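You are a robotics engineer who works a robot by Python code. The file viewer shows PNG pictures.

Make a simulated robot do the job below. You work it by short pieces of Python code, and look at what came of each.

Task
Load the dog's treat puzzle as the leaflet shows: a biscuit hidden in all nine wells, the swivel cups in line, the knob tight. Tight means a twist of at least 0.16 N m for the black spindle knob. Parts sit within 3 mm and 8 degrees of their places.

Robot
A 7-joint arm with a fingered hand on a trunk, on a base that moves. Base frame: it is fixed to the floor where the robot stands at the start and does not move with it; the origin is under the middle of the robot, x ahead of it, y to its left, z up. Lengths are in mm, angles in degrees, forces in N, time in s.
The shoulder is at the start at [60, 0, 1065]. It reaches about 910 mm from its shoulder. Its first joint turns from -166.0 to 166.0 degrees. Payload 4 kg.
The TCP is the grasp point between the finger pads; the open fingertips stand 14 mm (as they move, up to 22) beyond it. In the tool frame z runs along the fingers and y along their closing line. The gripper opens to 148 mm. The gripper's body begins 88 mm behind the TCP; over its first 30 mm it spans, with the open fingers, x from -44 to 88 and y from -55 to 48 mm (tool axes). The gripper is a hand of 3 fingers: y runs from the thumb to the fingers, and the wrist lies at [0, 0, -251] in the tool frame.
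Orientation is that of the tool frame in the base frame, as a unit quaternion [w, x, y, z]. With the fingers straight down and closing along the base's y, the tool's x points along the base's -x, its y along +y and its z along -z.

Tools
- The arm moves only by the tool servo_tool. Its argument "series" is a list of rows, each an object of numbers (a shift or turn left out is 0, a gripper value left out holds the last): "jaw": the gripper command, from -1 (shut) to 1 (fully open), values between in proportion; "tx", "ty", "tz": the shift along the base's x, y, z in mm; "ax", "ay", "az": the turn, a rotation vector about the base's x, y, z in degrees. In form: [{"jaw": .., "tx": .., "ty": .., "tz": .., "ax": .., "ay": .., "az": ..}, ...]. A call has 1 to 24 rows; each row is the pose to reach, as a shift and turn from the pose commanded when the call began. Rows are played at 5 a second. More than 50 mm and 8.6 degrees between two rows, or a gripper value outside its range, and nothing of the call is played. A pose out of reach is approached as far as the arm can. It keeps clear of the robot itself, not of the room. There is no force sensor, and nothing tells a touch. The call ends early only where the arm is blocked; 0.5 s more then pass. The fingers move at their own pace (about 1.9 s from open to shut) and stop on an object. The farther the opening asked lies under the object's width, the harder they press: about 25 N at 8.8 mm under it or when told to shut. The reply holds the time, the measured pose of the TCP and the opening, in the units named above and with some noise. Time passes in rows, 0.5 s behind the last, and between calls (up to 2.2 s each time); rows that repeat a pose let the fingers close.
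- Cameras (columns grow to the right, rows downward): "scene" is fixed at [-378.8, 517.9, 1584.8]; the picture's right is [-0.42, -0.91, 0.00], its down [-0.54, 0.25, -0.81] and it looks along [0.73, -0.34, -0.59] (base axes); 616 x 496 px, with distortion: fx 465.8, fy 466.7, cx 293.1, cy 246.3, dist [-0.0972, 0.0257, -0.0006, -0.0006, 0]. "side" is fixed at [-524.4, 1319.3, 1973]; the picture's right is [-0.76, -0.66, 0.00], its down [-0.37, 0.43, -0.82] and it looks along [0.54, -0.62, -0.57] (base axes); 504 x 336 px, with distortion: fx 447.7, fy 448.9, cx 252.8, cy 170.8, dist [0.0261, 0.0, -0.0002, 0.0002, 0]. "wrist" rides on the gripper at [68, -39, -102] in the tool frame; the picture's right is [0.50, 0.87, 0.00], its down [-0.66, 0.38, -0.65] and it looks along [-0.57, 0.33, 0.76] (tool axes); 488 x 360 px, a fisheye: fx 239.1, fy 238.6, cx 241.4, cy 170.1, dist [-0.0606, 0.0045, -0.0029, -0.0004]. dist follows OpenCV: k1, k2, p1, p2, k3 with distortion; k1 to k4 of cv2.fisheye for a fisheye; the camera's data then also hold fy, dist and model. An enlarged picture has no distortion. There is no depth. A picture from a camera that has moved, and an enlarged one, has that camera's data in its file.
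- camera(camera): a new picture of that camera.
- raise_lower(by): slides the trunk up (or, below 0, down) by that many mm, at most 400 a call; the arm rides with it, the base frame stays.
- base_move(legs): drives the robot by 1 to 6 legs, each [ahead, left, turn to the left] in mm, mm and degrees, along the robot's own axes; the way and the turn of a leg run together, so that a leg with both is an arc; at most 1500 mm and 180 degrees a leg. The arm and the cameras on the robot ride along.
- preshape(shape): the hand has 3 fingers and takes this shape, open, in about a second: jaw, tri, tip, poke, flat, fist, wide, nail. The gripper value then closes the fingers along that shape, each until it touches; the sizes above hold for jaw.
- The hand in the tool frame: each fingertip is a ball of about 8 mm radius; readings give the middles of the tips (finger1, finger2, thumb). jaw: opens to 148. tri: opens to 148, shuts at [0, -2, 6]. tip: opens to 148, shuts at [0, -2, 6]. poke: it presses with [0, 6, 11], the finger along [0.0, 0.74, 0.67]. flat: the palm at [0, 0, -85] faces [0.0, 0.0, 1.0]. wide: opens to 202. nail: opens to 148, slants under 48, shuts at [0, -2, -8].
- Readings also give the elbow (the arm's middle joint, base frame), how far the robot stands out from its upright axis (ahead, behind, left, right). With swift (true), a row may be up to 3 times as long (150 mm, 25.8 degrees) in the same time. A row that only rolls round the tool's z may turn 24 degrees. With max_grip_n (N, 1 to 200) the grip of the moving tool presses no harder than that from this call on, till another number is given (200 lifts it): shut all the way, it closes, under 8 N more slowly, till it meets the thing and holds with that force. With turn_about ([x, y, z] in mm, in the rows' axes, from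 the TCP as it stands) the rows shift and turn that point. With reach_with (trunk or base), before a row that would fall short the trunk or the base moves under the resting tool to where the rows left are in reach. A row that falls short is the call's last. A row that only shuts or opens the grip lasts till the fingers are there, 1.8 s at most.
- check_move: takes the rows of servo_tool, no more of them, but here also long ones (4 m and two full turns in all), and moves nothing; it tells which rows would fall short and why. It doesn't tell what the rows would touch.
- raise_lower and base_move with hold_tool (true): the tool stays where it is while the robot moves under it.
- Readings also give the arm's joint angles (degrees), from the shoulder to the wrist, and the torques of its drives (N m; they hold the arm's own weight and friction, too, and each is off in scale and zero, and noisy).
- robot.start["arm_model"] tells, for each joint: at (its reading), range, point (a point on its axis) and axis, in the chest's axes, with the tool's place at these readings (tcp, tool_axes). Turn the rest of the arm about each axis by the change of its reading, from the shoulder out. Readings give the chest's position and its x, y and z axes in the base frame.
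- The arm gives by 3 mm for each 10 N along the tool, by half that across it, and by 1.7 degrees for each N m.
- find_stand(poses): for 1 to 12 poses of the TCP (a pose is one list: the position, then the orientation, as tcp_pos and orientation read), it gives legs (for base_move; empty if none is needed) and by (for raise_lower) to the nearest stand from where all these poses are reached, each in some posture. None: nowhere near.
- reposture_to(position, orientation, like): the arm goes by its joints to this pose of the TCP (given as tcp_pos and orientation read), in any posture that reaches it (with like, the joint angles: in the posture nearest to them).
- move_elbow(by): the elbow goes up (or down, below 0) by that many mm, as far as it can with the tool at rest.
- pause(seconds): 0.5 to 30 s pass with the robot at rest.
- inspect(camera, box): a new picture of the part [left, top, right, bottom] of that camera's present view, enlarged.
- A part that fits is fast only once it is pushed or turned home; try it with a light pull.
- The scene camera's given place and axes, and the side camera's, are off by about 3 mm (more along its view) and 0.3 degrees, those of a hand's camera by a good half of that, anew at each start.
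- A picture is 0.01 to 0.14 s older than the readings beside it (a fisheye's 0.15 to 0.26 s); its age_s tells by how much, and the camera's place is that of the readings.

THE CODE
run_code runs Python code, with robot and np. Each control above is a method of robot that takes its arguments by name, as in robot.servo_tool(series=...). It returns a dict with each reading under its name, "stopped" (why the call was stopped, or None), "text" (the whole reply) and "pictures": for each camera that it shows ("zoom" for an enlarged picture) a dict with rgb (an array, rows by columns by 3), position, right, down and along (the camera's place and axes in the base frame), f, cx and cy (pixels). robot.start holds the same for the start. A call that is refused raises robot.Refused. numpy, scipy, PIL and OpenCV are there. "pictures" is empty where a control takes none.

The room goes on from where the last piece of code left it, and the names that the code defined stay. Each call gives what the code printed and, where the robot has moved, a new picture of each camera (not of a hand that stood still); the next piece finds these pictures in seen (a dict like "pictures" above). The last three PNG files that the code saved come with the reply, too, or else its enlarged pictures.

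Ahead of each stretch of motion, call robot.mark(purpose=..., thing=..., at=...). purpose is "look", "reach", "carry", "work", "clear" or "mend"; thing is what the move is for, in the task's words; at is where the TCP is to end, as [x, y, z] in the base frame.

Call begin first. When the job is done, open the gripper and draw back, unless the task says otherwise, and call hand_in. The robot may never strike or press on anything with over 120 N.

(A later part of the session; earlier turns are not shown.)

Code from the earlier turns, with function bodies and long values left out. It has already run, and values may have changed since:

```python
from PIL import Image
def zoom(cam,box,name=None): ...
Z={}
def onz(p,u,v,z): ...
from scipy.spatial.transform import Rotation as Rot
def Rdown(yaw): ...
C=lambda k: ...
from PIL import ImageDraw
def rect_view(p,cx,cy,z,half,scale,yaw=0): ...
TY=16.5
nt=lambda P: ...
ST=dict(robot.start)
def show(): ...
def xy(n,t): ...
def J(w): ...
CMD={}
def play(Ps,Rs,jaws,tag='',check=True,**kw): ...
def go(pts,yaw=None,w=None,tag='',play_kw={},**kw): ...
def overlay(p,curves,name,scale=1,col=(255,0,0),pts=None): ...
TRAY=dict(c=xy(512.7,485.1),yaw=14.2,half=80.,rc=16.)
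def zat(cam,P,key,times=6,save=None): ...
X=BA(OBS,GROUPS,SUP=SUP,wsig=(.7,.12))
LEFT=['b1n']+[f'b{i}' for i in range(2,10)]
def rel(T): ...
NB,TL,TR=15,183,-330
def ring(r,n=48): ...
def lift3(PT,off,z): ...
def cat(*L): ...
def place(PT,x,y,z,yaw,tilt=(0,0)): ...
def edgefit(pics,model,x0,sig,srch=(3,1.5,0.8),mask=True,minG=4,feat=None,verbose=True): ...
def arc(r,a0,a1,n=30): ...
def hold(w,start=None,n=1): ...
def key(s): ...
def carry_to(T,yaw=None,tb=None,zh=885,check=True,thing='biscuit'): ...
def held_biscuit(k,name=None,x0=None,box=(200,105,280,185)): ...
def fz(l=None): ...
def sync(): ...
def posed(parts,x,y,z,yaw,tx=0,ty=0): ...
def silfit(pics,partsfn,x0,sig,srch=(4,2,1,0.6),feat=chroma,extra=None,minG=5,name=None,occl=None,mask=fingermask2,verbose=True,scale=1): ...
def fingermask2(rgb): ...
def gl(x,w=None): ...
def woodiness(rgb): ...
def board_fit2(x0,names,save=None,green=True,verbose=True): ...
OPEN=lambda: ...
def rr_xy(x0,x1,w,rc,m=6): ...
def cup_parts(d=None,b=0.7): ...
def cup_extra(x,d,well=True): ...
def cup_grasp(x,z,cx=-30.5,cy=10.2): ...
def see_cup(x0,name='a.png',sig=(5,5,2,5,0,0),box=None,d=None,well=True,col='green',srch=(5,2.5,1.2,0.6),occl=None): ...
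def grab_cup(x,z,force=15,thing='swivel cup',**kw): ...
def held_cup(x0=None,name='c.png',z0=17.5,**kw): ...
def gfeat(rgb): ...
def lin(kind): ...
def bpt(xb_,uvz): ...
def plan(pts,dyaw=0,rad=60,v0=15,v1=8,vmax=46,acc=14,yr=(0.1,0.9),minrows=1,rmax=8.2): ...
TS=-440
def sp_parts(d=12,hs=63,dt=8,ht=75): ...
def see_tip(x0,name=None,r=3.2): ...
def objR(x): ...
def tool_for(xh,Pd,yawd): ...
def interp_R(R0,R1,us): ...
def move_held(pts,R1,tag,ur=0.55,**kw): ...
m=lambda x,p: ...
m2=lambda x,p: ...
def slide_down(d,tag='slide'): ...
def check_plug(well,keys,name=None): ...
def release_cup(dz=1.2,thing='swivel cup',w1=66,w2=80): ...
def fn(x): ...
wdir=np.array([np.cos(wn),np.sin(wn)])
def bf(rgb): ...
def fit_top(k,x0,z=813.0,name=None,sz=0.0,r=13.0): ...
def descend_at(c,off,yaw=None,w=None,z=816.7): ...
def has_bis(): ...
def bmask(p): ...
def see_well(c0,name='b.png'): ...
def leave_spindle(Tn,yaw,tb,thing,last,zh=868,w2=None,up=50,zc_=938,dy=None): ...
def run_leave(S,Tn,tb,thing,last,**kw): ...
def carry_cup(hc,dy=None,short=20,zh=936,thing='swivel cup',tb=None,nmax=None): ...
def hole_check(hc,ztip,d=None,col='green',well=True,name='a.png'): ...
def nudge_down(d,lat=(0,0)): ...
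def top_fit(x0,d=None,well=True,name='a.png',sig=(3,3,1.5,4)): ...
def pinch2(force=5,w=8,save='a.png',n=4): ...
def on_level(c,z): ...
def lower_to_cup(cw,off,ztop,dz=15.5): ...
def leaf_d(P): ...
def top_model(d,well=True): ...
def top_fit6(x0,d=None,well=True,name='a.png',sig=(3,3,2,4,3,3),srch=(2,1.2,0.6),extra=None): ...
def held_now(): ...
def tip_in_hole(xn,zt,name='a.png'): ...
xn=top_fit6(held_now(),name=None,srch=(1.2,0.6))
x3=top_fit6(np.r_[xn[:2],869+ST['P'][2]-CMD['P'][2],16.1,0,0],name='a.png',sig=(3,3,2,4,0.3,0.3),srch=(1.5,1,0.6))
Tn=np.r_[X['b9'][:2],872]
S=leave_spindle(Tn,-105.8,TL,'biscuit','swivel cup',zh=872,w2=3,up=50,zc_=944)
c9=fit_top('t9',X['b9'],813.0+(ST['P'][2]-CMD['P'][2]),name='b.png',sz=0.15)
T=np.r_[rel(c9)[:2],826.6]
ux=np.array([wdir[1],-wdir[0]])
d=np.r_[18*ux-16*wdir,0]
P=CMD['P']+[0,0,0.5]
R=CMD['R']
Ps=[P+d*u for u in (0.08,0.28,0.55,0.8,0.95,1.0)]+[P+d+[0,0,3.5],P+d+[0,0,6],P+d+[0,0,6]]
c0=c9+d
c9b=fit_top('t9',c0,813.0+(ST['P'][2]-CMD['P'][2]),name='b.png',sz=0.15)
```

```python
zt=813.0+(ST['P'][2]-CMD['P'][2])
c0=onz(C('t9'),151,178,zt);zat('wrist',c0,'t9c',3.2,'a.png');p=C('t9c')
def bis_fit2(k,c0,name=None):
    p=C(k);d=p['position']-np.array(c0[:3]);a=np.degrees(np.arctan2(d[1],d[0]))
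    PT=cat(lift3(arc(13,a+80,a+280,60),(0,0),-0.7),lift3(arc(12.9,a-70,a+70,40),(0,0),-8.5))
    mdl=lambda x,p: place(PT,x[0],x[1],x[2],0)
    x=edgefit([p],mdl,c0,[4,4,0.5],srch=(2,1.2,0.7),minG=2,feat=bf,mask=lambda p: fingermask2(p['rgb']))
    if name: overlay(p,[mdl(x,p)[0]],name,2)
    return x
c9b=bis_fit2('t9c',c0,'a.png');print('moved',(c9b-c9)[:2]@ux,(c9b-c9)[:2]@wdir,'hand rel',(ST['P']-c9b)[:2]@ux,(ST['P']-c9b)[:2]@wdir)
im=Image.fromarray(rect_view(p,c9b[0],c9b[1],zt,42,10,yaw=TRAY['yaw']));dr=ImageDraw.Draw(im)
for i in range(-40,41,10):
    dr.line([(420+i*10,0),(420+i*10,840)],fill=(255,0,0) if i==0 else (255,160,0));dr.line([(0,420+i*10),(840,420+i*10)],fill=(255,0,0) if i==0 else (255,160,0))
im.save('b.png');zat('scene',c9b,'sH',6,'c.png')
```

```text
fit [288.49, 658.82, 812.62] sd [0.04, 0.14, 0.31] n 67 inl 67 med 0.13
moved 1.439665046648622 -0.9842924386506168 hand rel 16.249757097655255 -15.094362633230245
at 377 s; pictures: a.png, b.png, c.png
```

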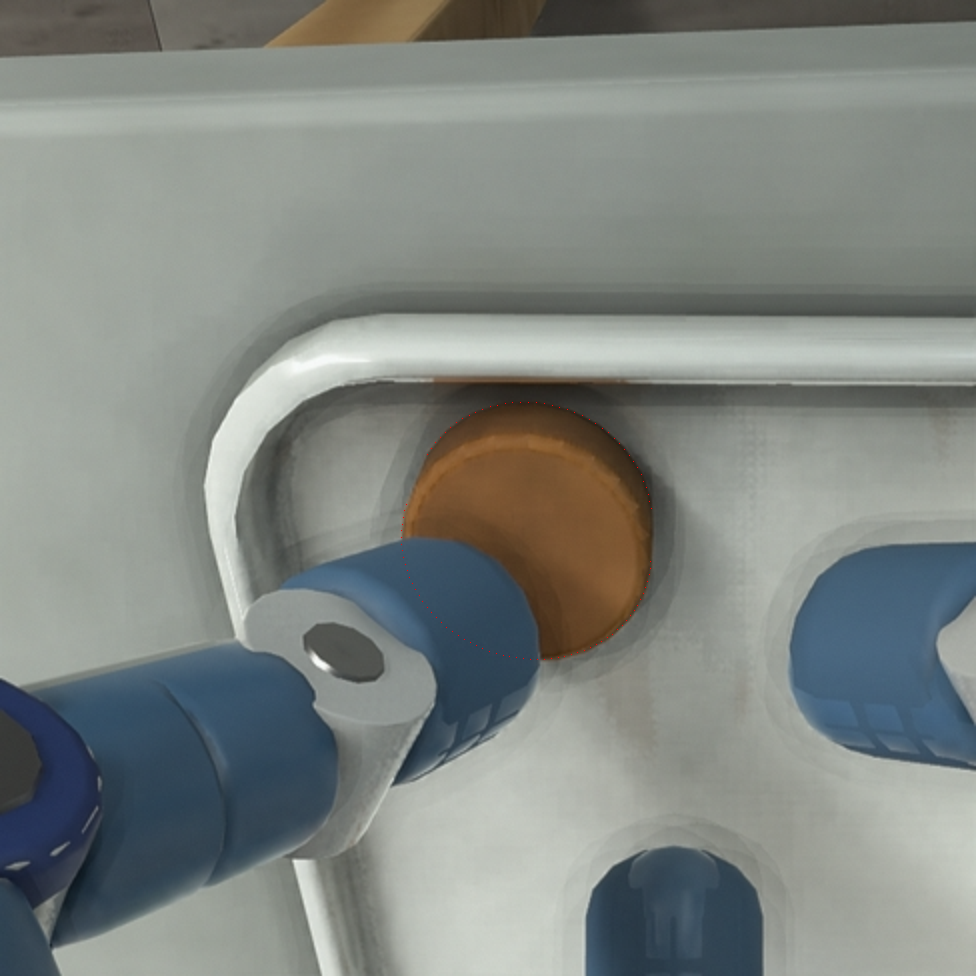

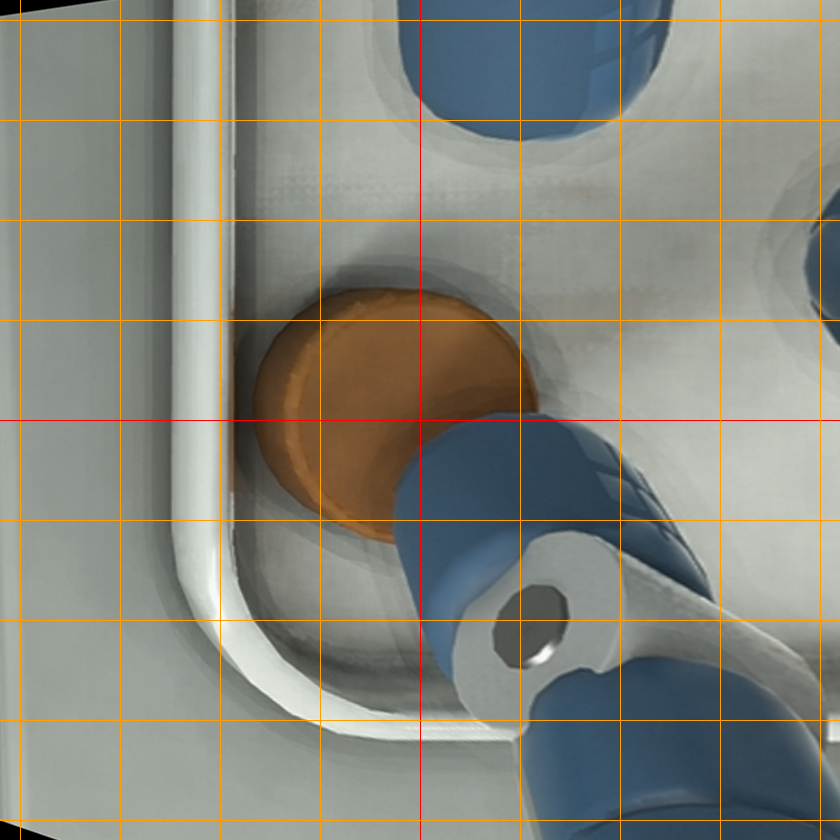

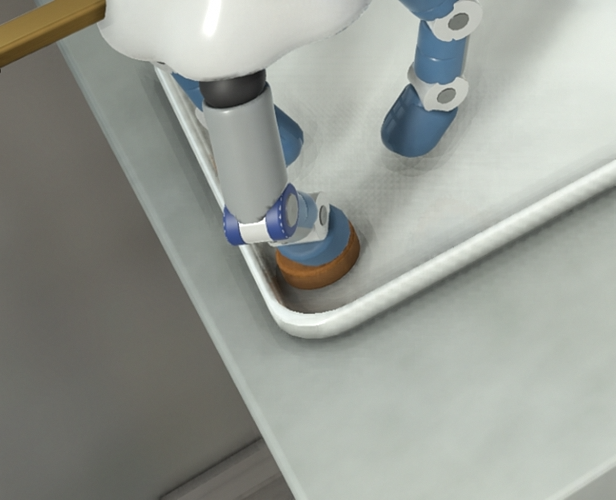

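```python
H=np.r_[c9b[:2]+3.5*ux-7.7*wdir,0];T=np.r_[rel(H)[:2],823.0];print(T,CMD['P'])
robot.mark(purpose='mend',thing='biscuit',at=[float(a) for a in T])
go([[T[0],T[1],832],T],tag='thumb behind',rad=4,v0=5,v1=2,acc=2.5);print('F',round(fz(),1),'tips',ST['fingertips'])
Z['tmp']=zoom('wrist',[150,70,300,200],'a.png');zat('scene',c9b,'sH',6,'b.png');zat('side',c9b,'dH',6,'c.png')
cc=bis_fit2('tmp',c9b);print('hand rel',(ST['P']-cc)[:2]@ux,(ST['P']-cc)[:2]@wdir)
```

```text
[294.1 652.4 823. ] [308.2 648.3 833.1]
thumb behind rows 5 clock 377.9 P [293.2 651.7 823.4] err [-0.84, -0.69, 0.39] yaw -105.68 tilt [-0.08, 0.02] w 35.0 read-cam [-0.1  0.3 -0.2]
F 0.2 tips [[22.2, 12.6, 6.1], [-22.2, 13.2, 5.9], [0.0, -26.1, 5.3]]
fit [288.06, 658.48, 811.14] sd [0.04, 0.12, 0.2] n 89 inl 89 med 0.17
hand rel 3.329788004562229 -7.866742755137803
at 378 s; pictures: scene, wrist, side, a.png, b.png, c.png
```

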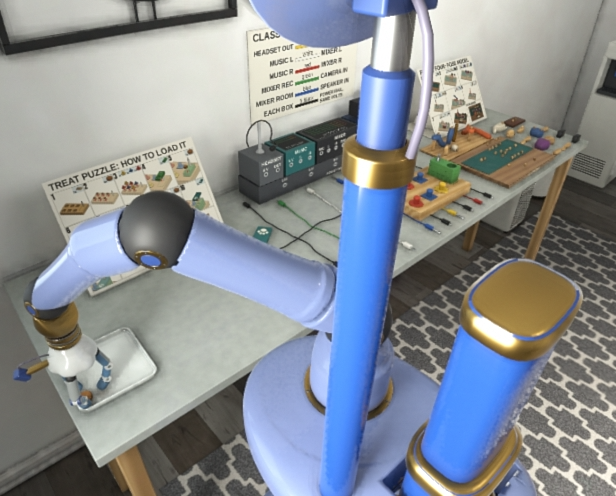

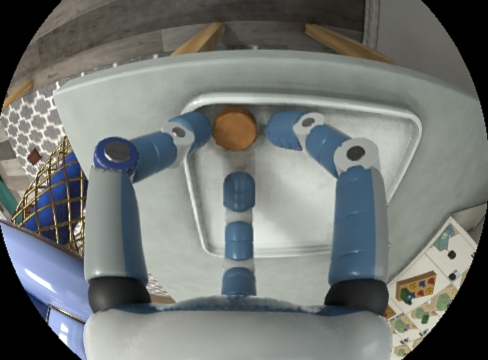

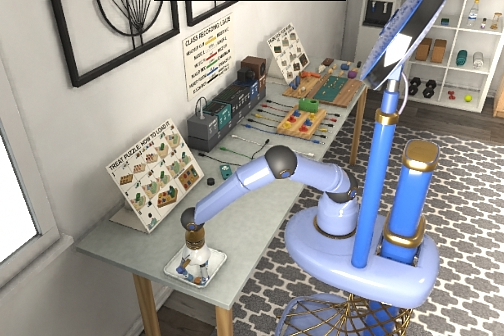

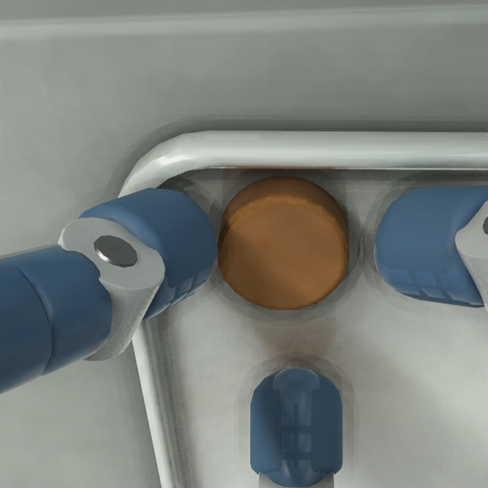

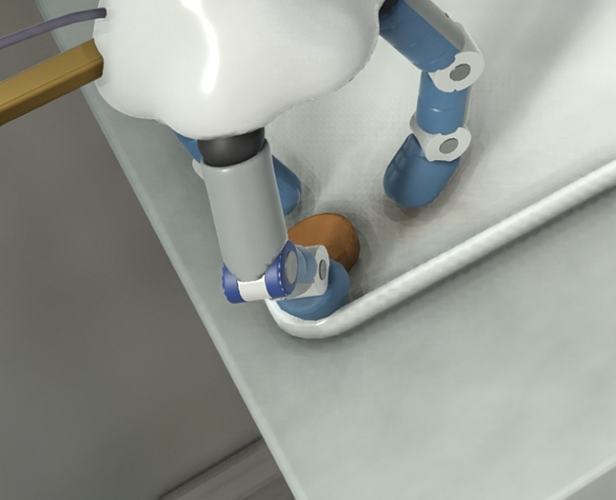

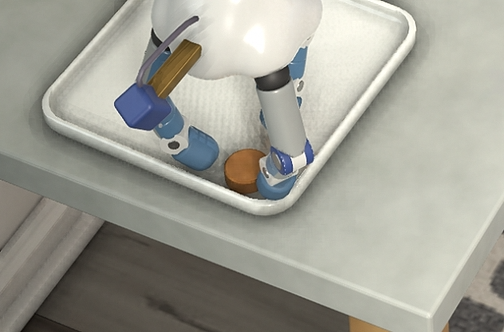

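```python
P,R=CMD['P'].copy(),CMD['R']
Ps=[P+np.r_[ux*a,-b] for a,b in [(1,1.4),(3.2,2.8),(6,3.5),(8.5,4.0),(9.3,6.0)]]
robot.mark(purpose='work',thing='biscuit',at=[float(a) for a in Ps[-1]])
play(Ps,[R]*5,[None]*5,tag='push out');print('F',round(fz(),1),'tips',ST['fingertips'])
Z['tmp']=zoom('wrist',[165,75,315,205],'a.png')
cc=bis_fit2('tmp',np.r_[cc[:2]+8*ux-2*wdir,812.5],'b.png');print('hand rel',(ST['P']-cc)[:2]@ux,(ST['P']-cc)[:2]@wdir)
```

```text
push out rows 5 clock 379.2 P [302.4 654.6 819.3] err [-0.63, -0.07, 2.33] yaw -105.66 tilt [0.03, 0.08] w 35.4 read-cam [-0.5  0.2  0.8]
F 2.7 tips [[22.2, 12.6, 6.1], [-21.8, 11.8, 5.5], [0.0, -26.1, 5.3]]
fit [296.92, 659.81, 812.61] sd [0.04, 0.11, 0.17] n 92 inl 92 med 0.15
hand rel 4.067748469610996 -6.427875584832833
at 379 s; pictures: scene, wrist, side, a.png, b.png
```

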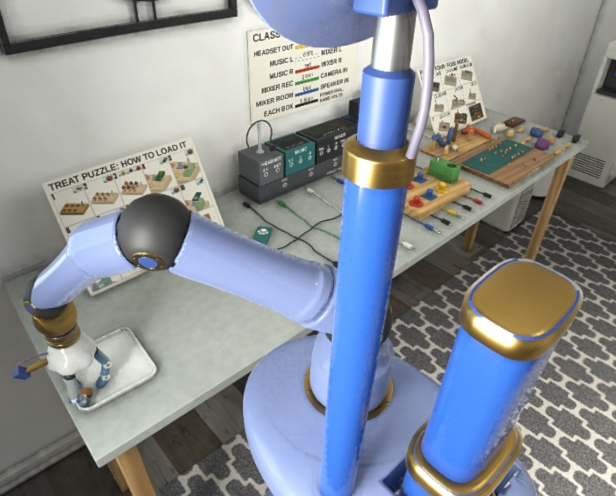

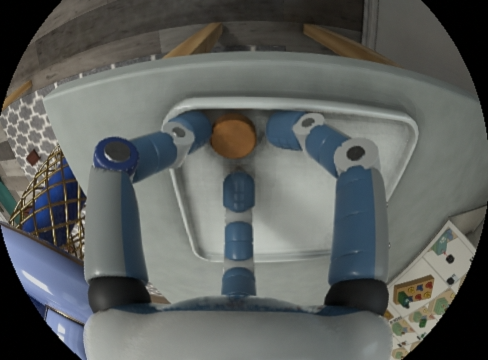

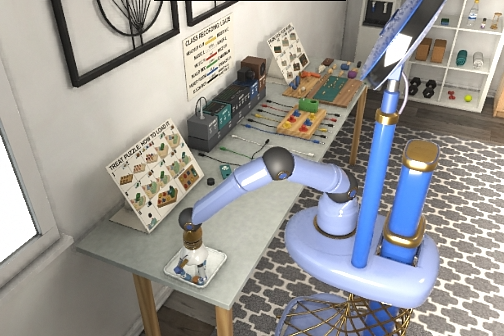

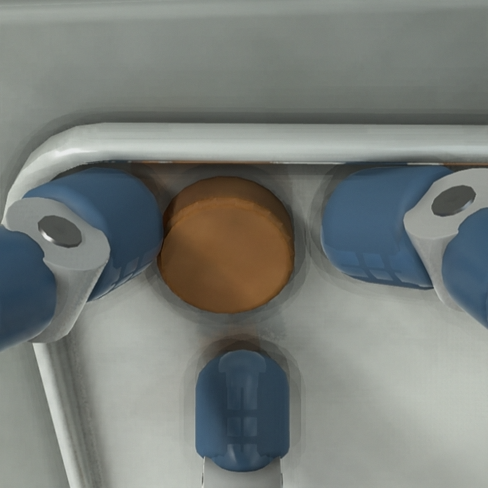

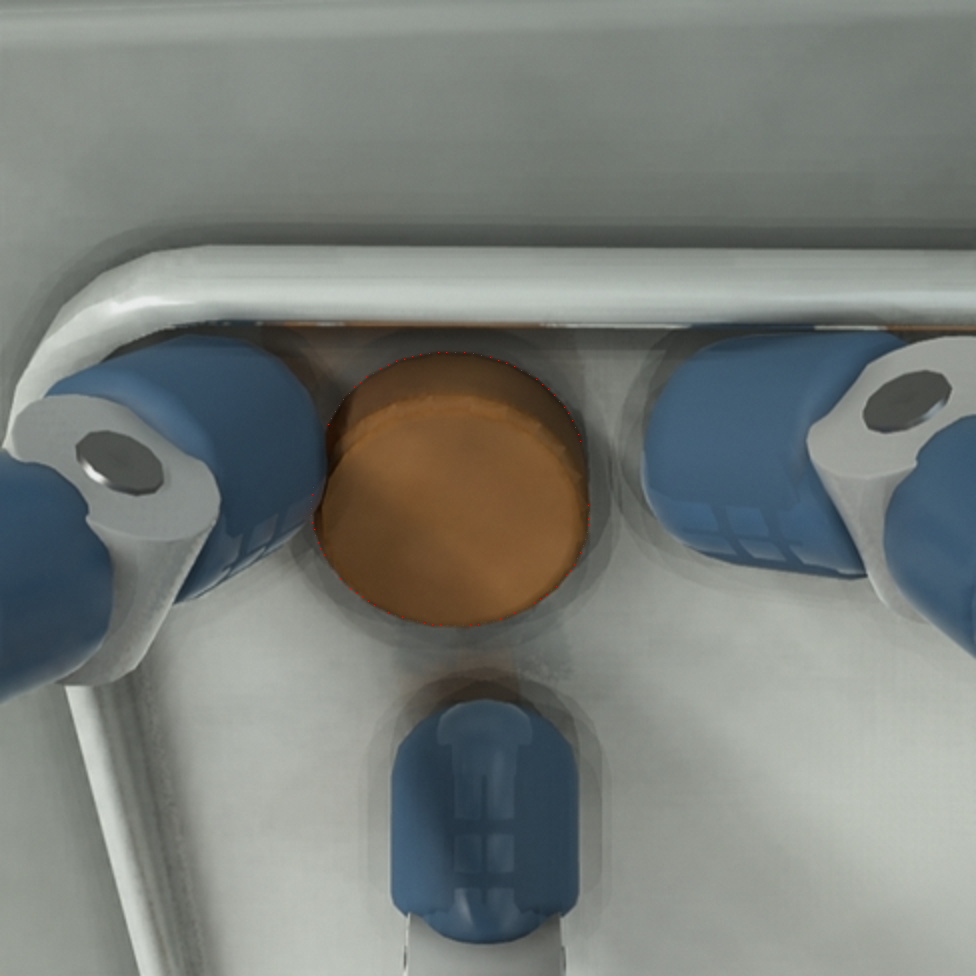

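```python
pinch2(n=3)
```

```text
F 2.657103633727356 dz -0.5528689098817932
pinch rows 3 clock 380.4 P [302.2 656.4 817.9] err [-0.85, 1.74, 1.45] yaw -105.65 tilt [0.04, 0.15] w 20.5 read-cam [0.5 0.  0.7]
tips [[16.1, 11.0, 5.6], [-13.3, 7.2, 4.8], [-0.2, -18.8, 5.0]] r [19.5 15.1 18.8] F 5.8
at 380 s; pictures: scene, wrist, side, a.png
```

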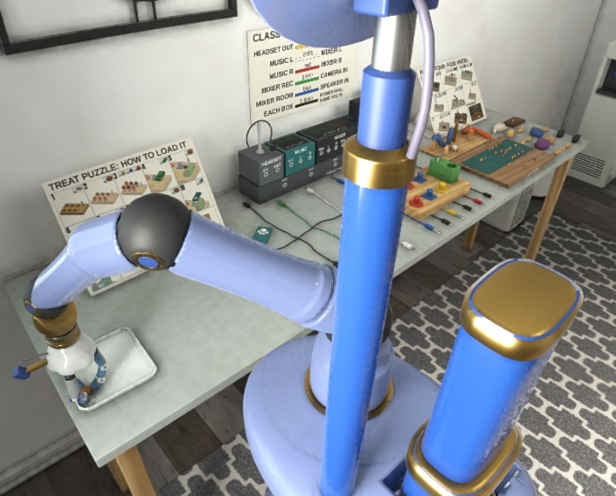

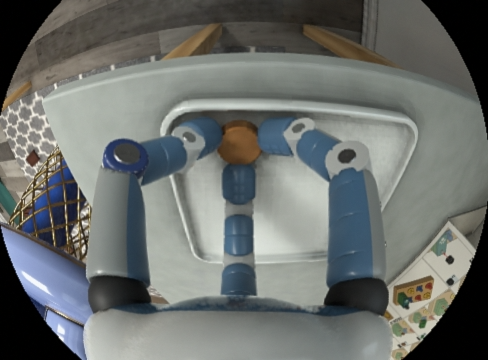

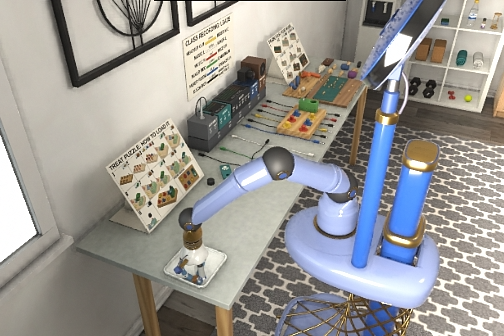

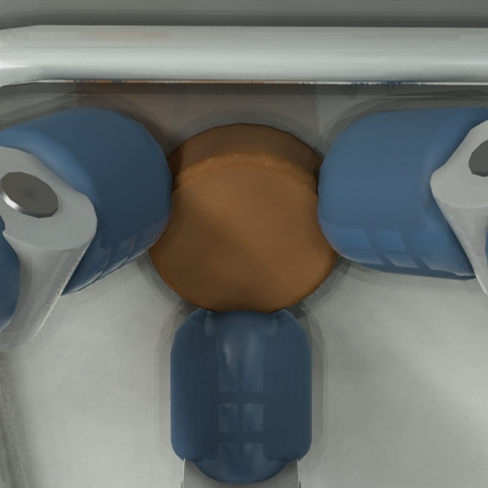

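```python
LEFT.remove('b9');HB=np.array([3,-1.5,5.])
CW3=np.array([683.9,-577.4,886.9])
T=CW3-np.r_[xy(6,0),0]-Rdown(-74).apply(HB)*[1,1,0]
carry_to(T,yaw=-74,tb=TS,zh=930,check=True)
sync();off=held_biscuit(key('wh'),'a.png',x0=HB,box=(195,100,290,190));cw=see_well(CW3+[0,0,ST['P'][2]-CMD['P'][2]]);print(cw-CW3)
```

```text
lift rows 5 clock 381.7 P [302.  653.5 850.5] err [-1.09, -1.1, 1.1] yaw -105.68 tilt [0.02, 0.1] w 18.5 read-cam [-0.2  3.5  0.6]
brown 0.42 r [20.1 14.7 18.3] tipz [7.  5.  6.8]
swing rows 18 clock 385.8 P [507.8  16.  926. ] err [0.7, -0.26, -0.03] yaw -74.10 tilt [0.12, 0.02] w 17.7 read-cam [-1.3  0.9  0.4]
brown 0.45 r [19.4 15.8 18.3] tipz [6.2 4.7 6.8]
base n,t,h [  41.4 -439.2] 16.4 clock 389.8
after ride P [ 679.3 -587.   930.4] nt [ 484.6 -755.8] err [-2.54, -7.76, 4.45] yaw -74.40 cmd -73.90 tilt [0.12, -0.06] read-cam [0.7 2.1 0.1] w 19.3
brown 0.46 r [19.4 14.9 17.8] tipz [5.6 5.  6. ]
fit [676.74, -584.17, 925.19, -0.41, -0.11] sd [0.15, 0.11, 0.28, 0.91, 0.48] n 43 inl 43 med 0.36
held (tool) [ 3.4 -1.7  5.3] offset [-2.5  2.8 -5.3]
fit [685.98, -579.11, 883.4] sd [0.19, 0.14, 0.58] n 44 inl 44 med 0.20
[ 2.1 -1.7 -3.5]
at 390 s; pictures: scene, wrist, side, a.png, b.png
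```

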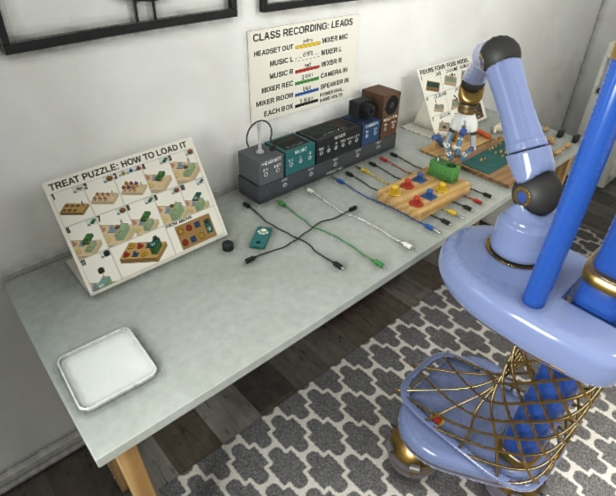

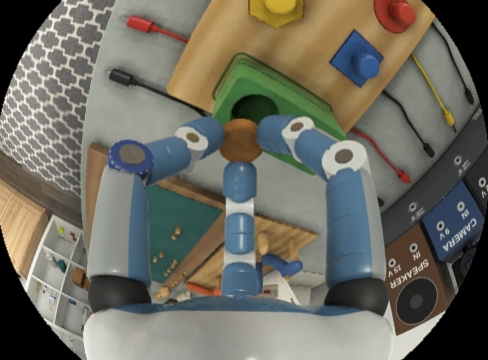

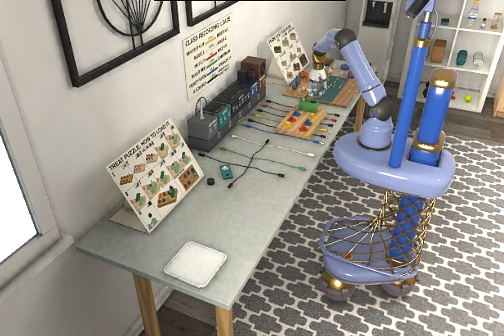

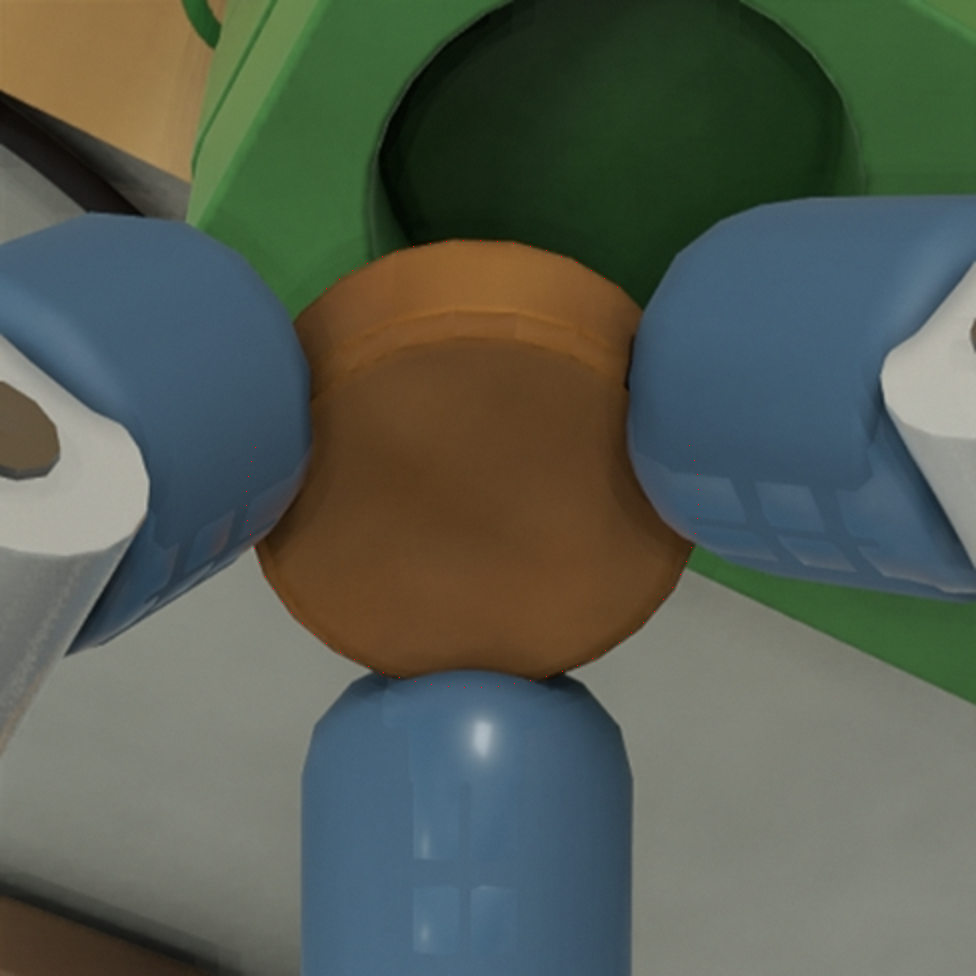

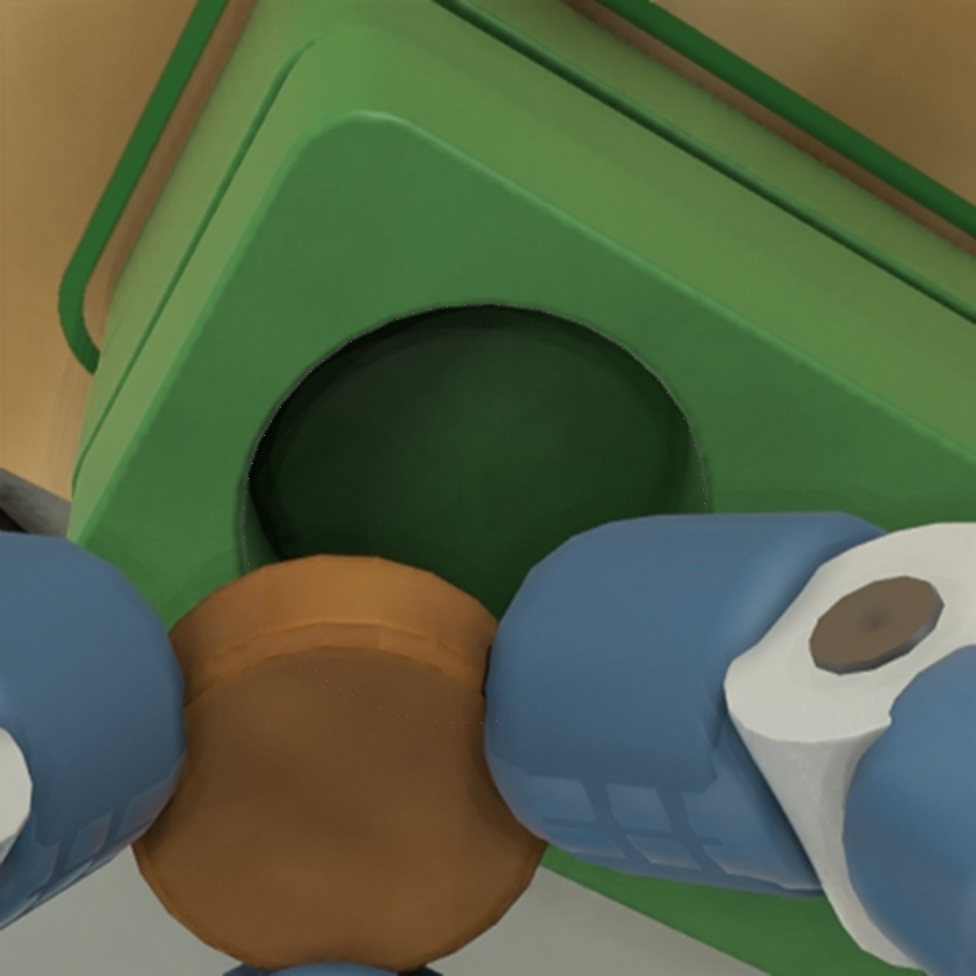

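```python
cw=on_level(cw,886.9+ST['P'][2]-CMD['P'][2]);print(cw)
lower_to_cup(cw,off,886.9,dz=15.7)
```

```text
[ 684.5 -578.   886.9]
to well rows 4 clock 391.7 P [ 687.8 -579.2  902.8] err [0.8, 1.63, 0.23] yaw -74.36 tilt [0.1, -0.02] w 19.4 read-cam [-1.6 -0.7  0.5]
F 0.9
fit [684.86, -576.34, 897.92, 0.1, -0.77] sd [0.1, 0.12, 0.23, 0.46, 1.13] n 45 inl 43 med 0.40
held (tool) [ 3.6 -2.1  4.9] offset [-3.   2.9 -4.9]
fit [685.64, -577.4, 886.42] sd [0.39, 0.39, 1.12] n 23 inl 23 med 0.22
visual miss [-0.6  0.9 11. ]
at 392 s; pictures: scene, wrist, side, b.png
```

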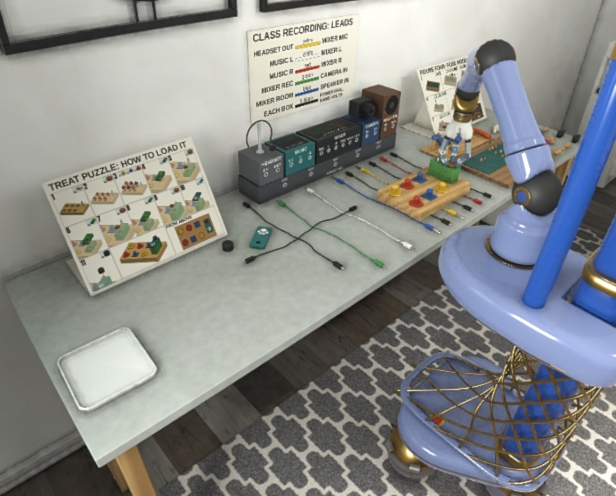

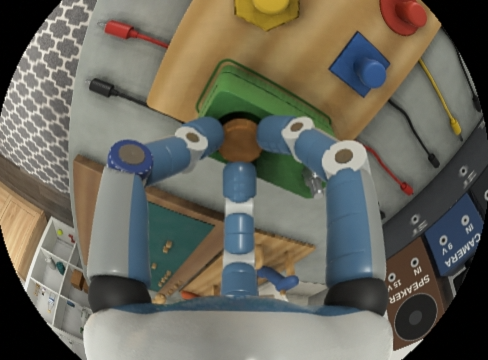

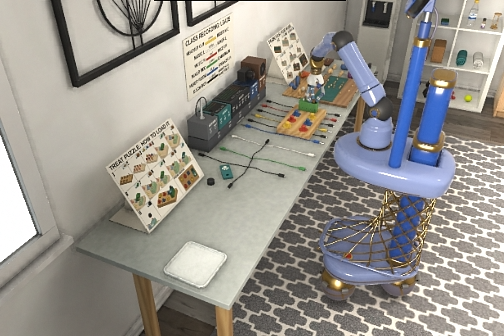

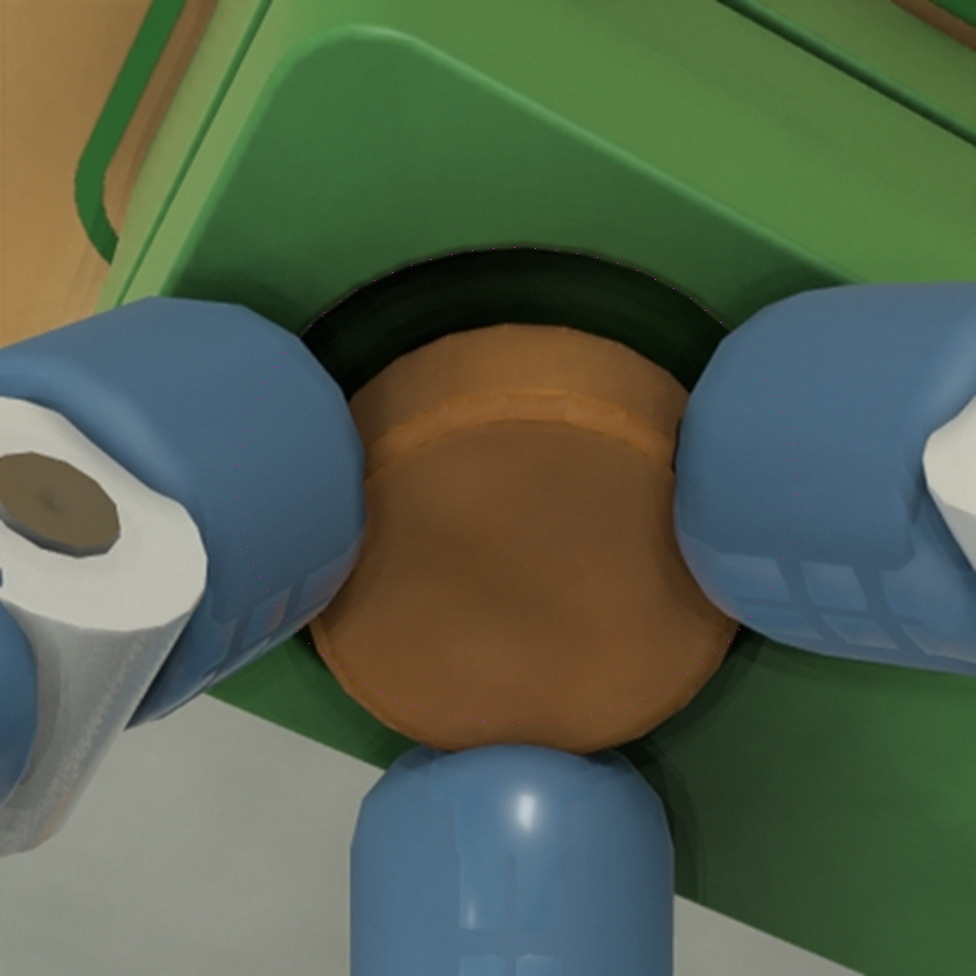

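```python
robot.mark(purpose='clear',thing='biscuit',at=[float(a) for a in CMD['P']])
play(*hold(36,n=1),tag='release');print(ST['fingertips'],round(fz(),1))
Z['tmp']=zoom('wrist',[150,40,340,215],'a.png')
Lc=(X['lidhole']+X['paw'])/2
zat('scene',Lc,'sLid',6,'b.png');zat('side',Lc,'dLid',6,'c.png')
```

```text
release rows 1 clock 393.2 P [ 686.4 -579.1  904. ] err [-0.6, 1.78, 1.36] yaw -74.40 tilt [0.09, -0.15] w 38.9 read-cam [-0.7 -1.1 -1.4]
[[25.6, 14.8, 5.1], [-22.3, 13.3, 4.9], [0.2, -26.9, 6.1]] 1.5
at 393 s; pictures: scene, wrist, side, a.png, b.png, c.png
```

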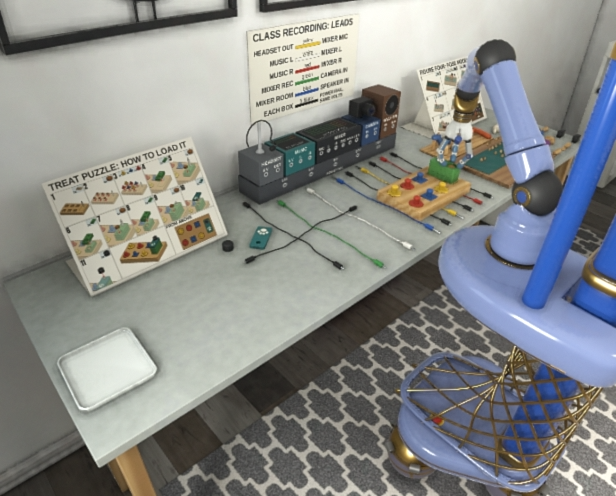

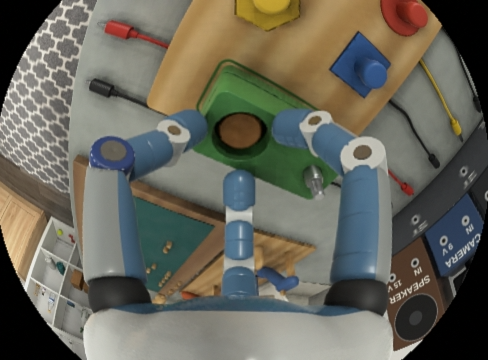

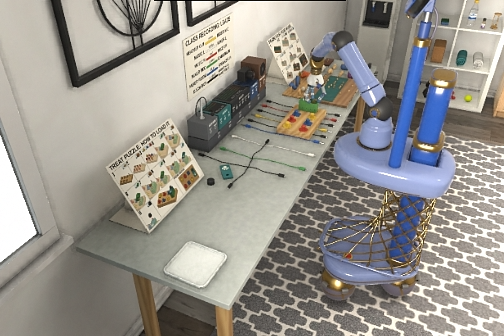

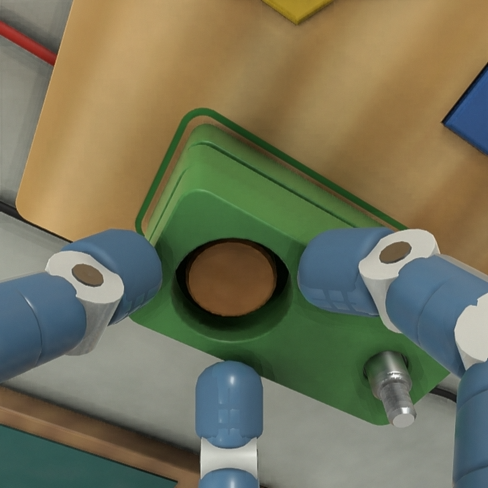

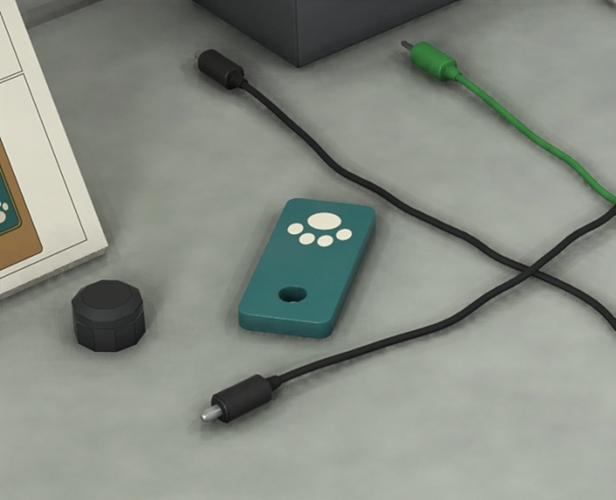

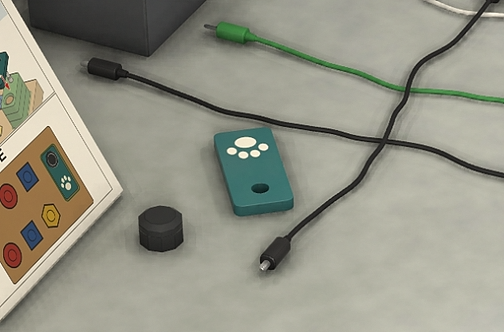

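```python
a,b=C('sLid'),C('dLid')
def tealf(rgb):
    f=rgb.astype(np.float32)+2;return np.clip((f[...,2]+f[...,1]-2*f[...,0])/(f.sum(-1)),0,0.45)*400
def lidfn(x): return posed(cup_parts([x[4],x[5],x[6],x[7],6.2]),*x[:4])
def lidex(x,p): return place(lift3(ring(6.7,30),(0,0),x[7]),*x[:4])
xs=[]
for p,nm in ((a,'a.png'),(b,'b.png')):
    h=onz(p,*((292.5,294) if p is a else (260.5,189)),810.5)
    xs.append(silfit([p],lidfn,[h[0],h[1],800.5,144,20,81,46,10],[4,4,0,5,1,1,0.5,2],feat=tealf,extra=lidex,mask=None,name=nm,scale=1))
xl=xs[0]
im=Image.fromarray(rect_view(a,665,135,803,110,4,yaw=TY));dr=ImageDraw.Draw(im)
def topx(P): 
    d=nt(P)-nt([665,135]);return (440-d[1]*4,440-d[0]*4)
V=posed([np.c_[rr_xy(-81,20,46,6.2),np.zeros(24)]],*xl[:4])[0];dr.polygon([topx(v) for v in V],outline=(255,0,255))
Rl=Rot.from_euler('z',xl[3],degrees=True)
for cx,col in ((-53.5,(255,255,0)),(-7.5,(255,0,0))):
    for ang in ((180,60,-60) if cx<-30 else (0,120,-120)):
        q=Rl.apply([cx+39*np.cos(np.radians(ang)),39*np.sin(np.radians(ang)),0])+xl[:3];u,v=topx(q);dr.ellipse([u-38,v-38,u+38,v+38],outline=col)
im.save('c.png')
```

```text
sil [638.1, 151.19, 800.5, 144.07, 19.73, 80.92, 45.52, 9.75] sd [0.55, 0.29, 0.15, 0.59, 0.33, 0.22, 0.44] n 99 inl 99 med 0.07
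sil [638.85, 150.78, 800.5, 143.64, 20.12, 81.09, 44.77, 9.49] sd [0.74, 0.66, 0.34, 0.9, 0.54, 0.38, 0.71] n 66 inl 66 med 0.19
at 393 s; pictures: a.png, b.png, c.png
```

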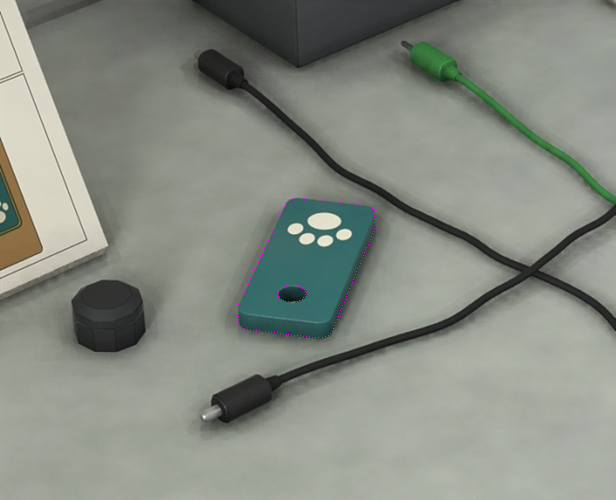

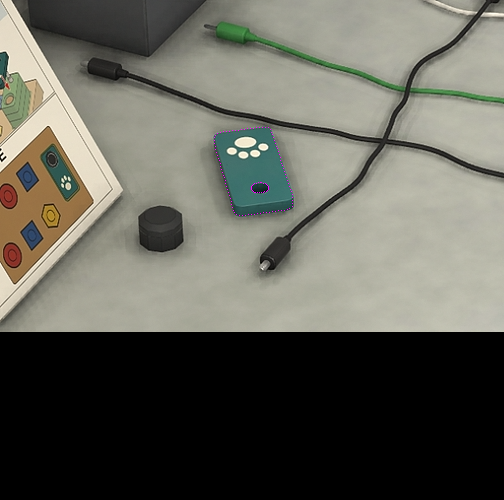

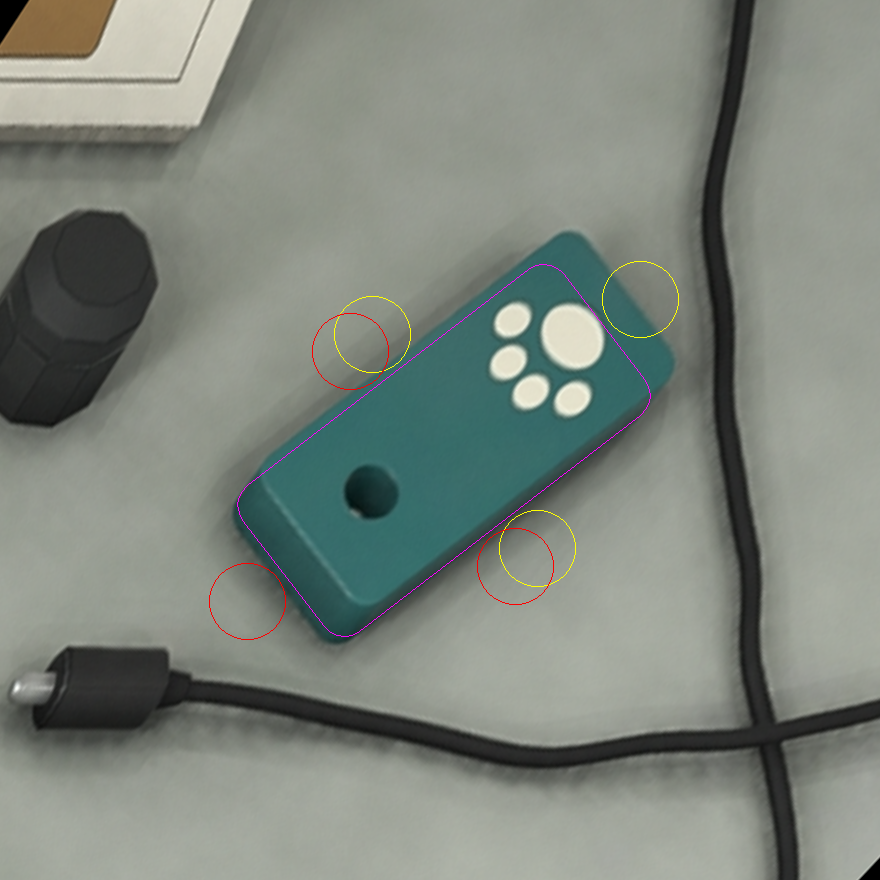

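```python
LD=[20,81,46,10.0,6.2,13.4,55.9,34.1];LID=np.array([638.3,151.1,800.5,144.0])
def lid_grasp(x,z,cx=-52.7):
    return np.r_[Rot.from_euler('z',x[3],degrees=True).apply([cx,0,0])[:2]+x[:2],z],(x[3]+150+180)%360-180
Tn,yw=lid_grasp(LID,866);print(Tn,yw,nt(Tn))
S=leave_spindle(Tn,yw,-200,'lid','biscuit',zh=866,w2=64,up=22,zc_=932)
assert all(p[2]>884 for p in S[0] if nt(p)[1]<-410)
run_leave(S,Tn,-200,'teal lid','biscuit')
sync();xl=see_cup(LID,'a.png',d=LD,well=False,col='teal');print(xl[:4]-LID);show()
Z['w_knob2']=zat('wrist',X['knob']-[0,0,8],'w_knob2',5,'b.png')
```

```text
[680.9 120.1 866. ] -66.0 [687.  -78.2]
[[494.0, -752.0, 912.0, -74.0], [492.0, -738.0, 928.0, -74.0], [490.0, -703.0, 932.0, -74.0], [487.0, -660.0, 933.0, -74.0], [485.0, -617.0, 933.0, -73.0], [492.0, -574.0, 931.0, -72.0], [508.0, -534.0, 926.0, -71.0], [529.0, -498.0, 918.0, -70.0], [554.0, -463.0, 910.0, -69.0], [581.0, -430.0, 901.0, -69.0], [609.0, -399.0, 892.0, -68.0], [639.0, -369.0, 882.0, -67.0], [664.0, -342.0, 874.0, -66.0], [681.0, -325.0, 869.0, -66.0], [688.0, -317.0, 866.0, -66.0]]
rise+swing rows 15 clock 396.9 P [ 748.8 -108.2  865.3] err [-1.28, 0.29, -0.65] yaw -66.03 tilt [-0.0, -0.04] w 62.3 read-cam [-0.5  0.1 -0.4]
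base n,t,h [  37.9 -205.3] 16.3 clock 399.0
after ride P [679.9 120.8 869.7] nt [686.2 -77.2] err [-1.11, 7.52, 3.65] yaw -66.01 cmd -66.10 tilt [0.05, -0.08] read-cam [2.  0.6 0. ] w 62.3
sil [639.0, 150.02, 798.38, 144.0, 0.0, 0.0] sd [0.03, 0.03, 0.13, 0.06] n 169 inl 168 med 0.16
[ 0.7 -1.1 -2.1  0. ]
t 399.5 tcp [681.9, 121.4, 869.7] w 62.3 tips [[33.8, 20.0, 6.1], [-33.4, 20.0, 6.0], [0.3, -39.1, 5.8]] 
 j [-24.1, 56.6, -23.4, 61.8, 21.4, 65.3, -6.4] tq [-0.1, -16.46, -2.22, -6.02, 0.01, -0.04, -0.03] 
 base [94.7, -186.2, 16.3] chest [95.5, -182.8, 1068.0] elbow [390.5, 14.9, 1222.2]
at 399 s; pictures: scene, wrist, side, a.png, b.png
```

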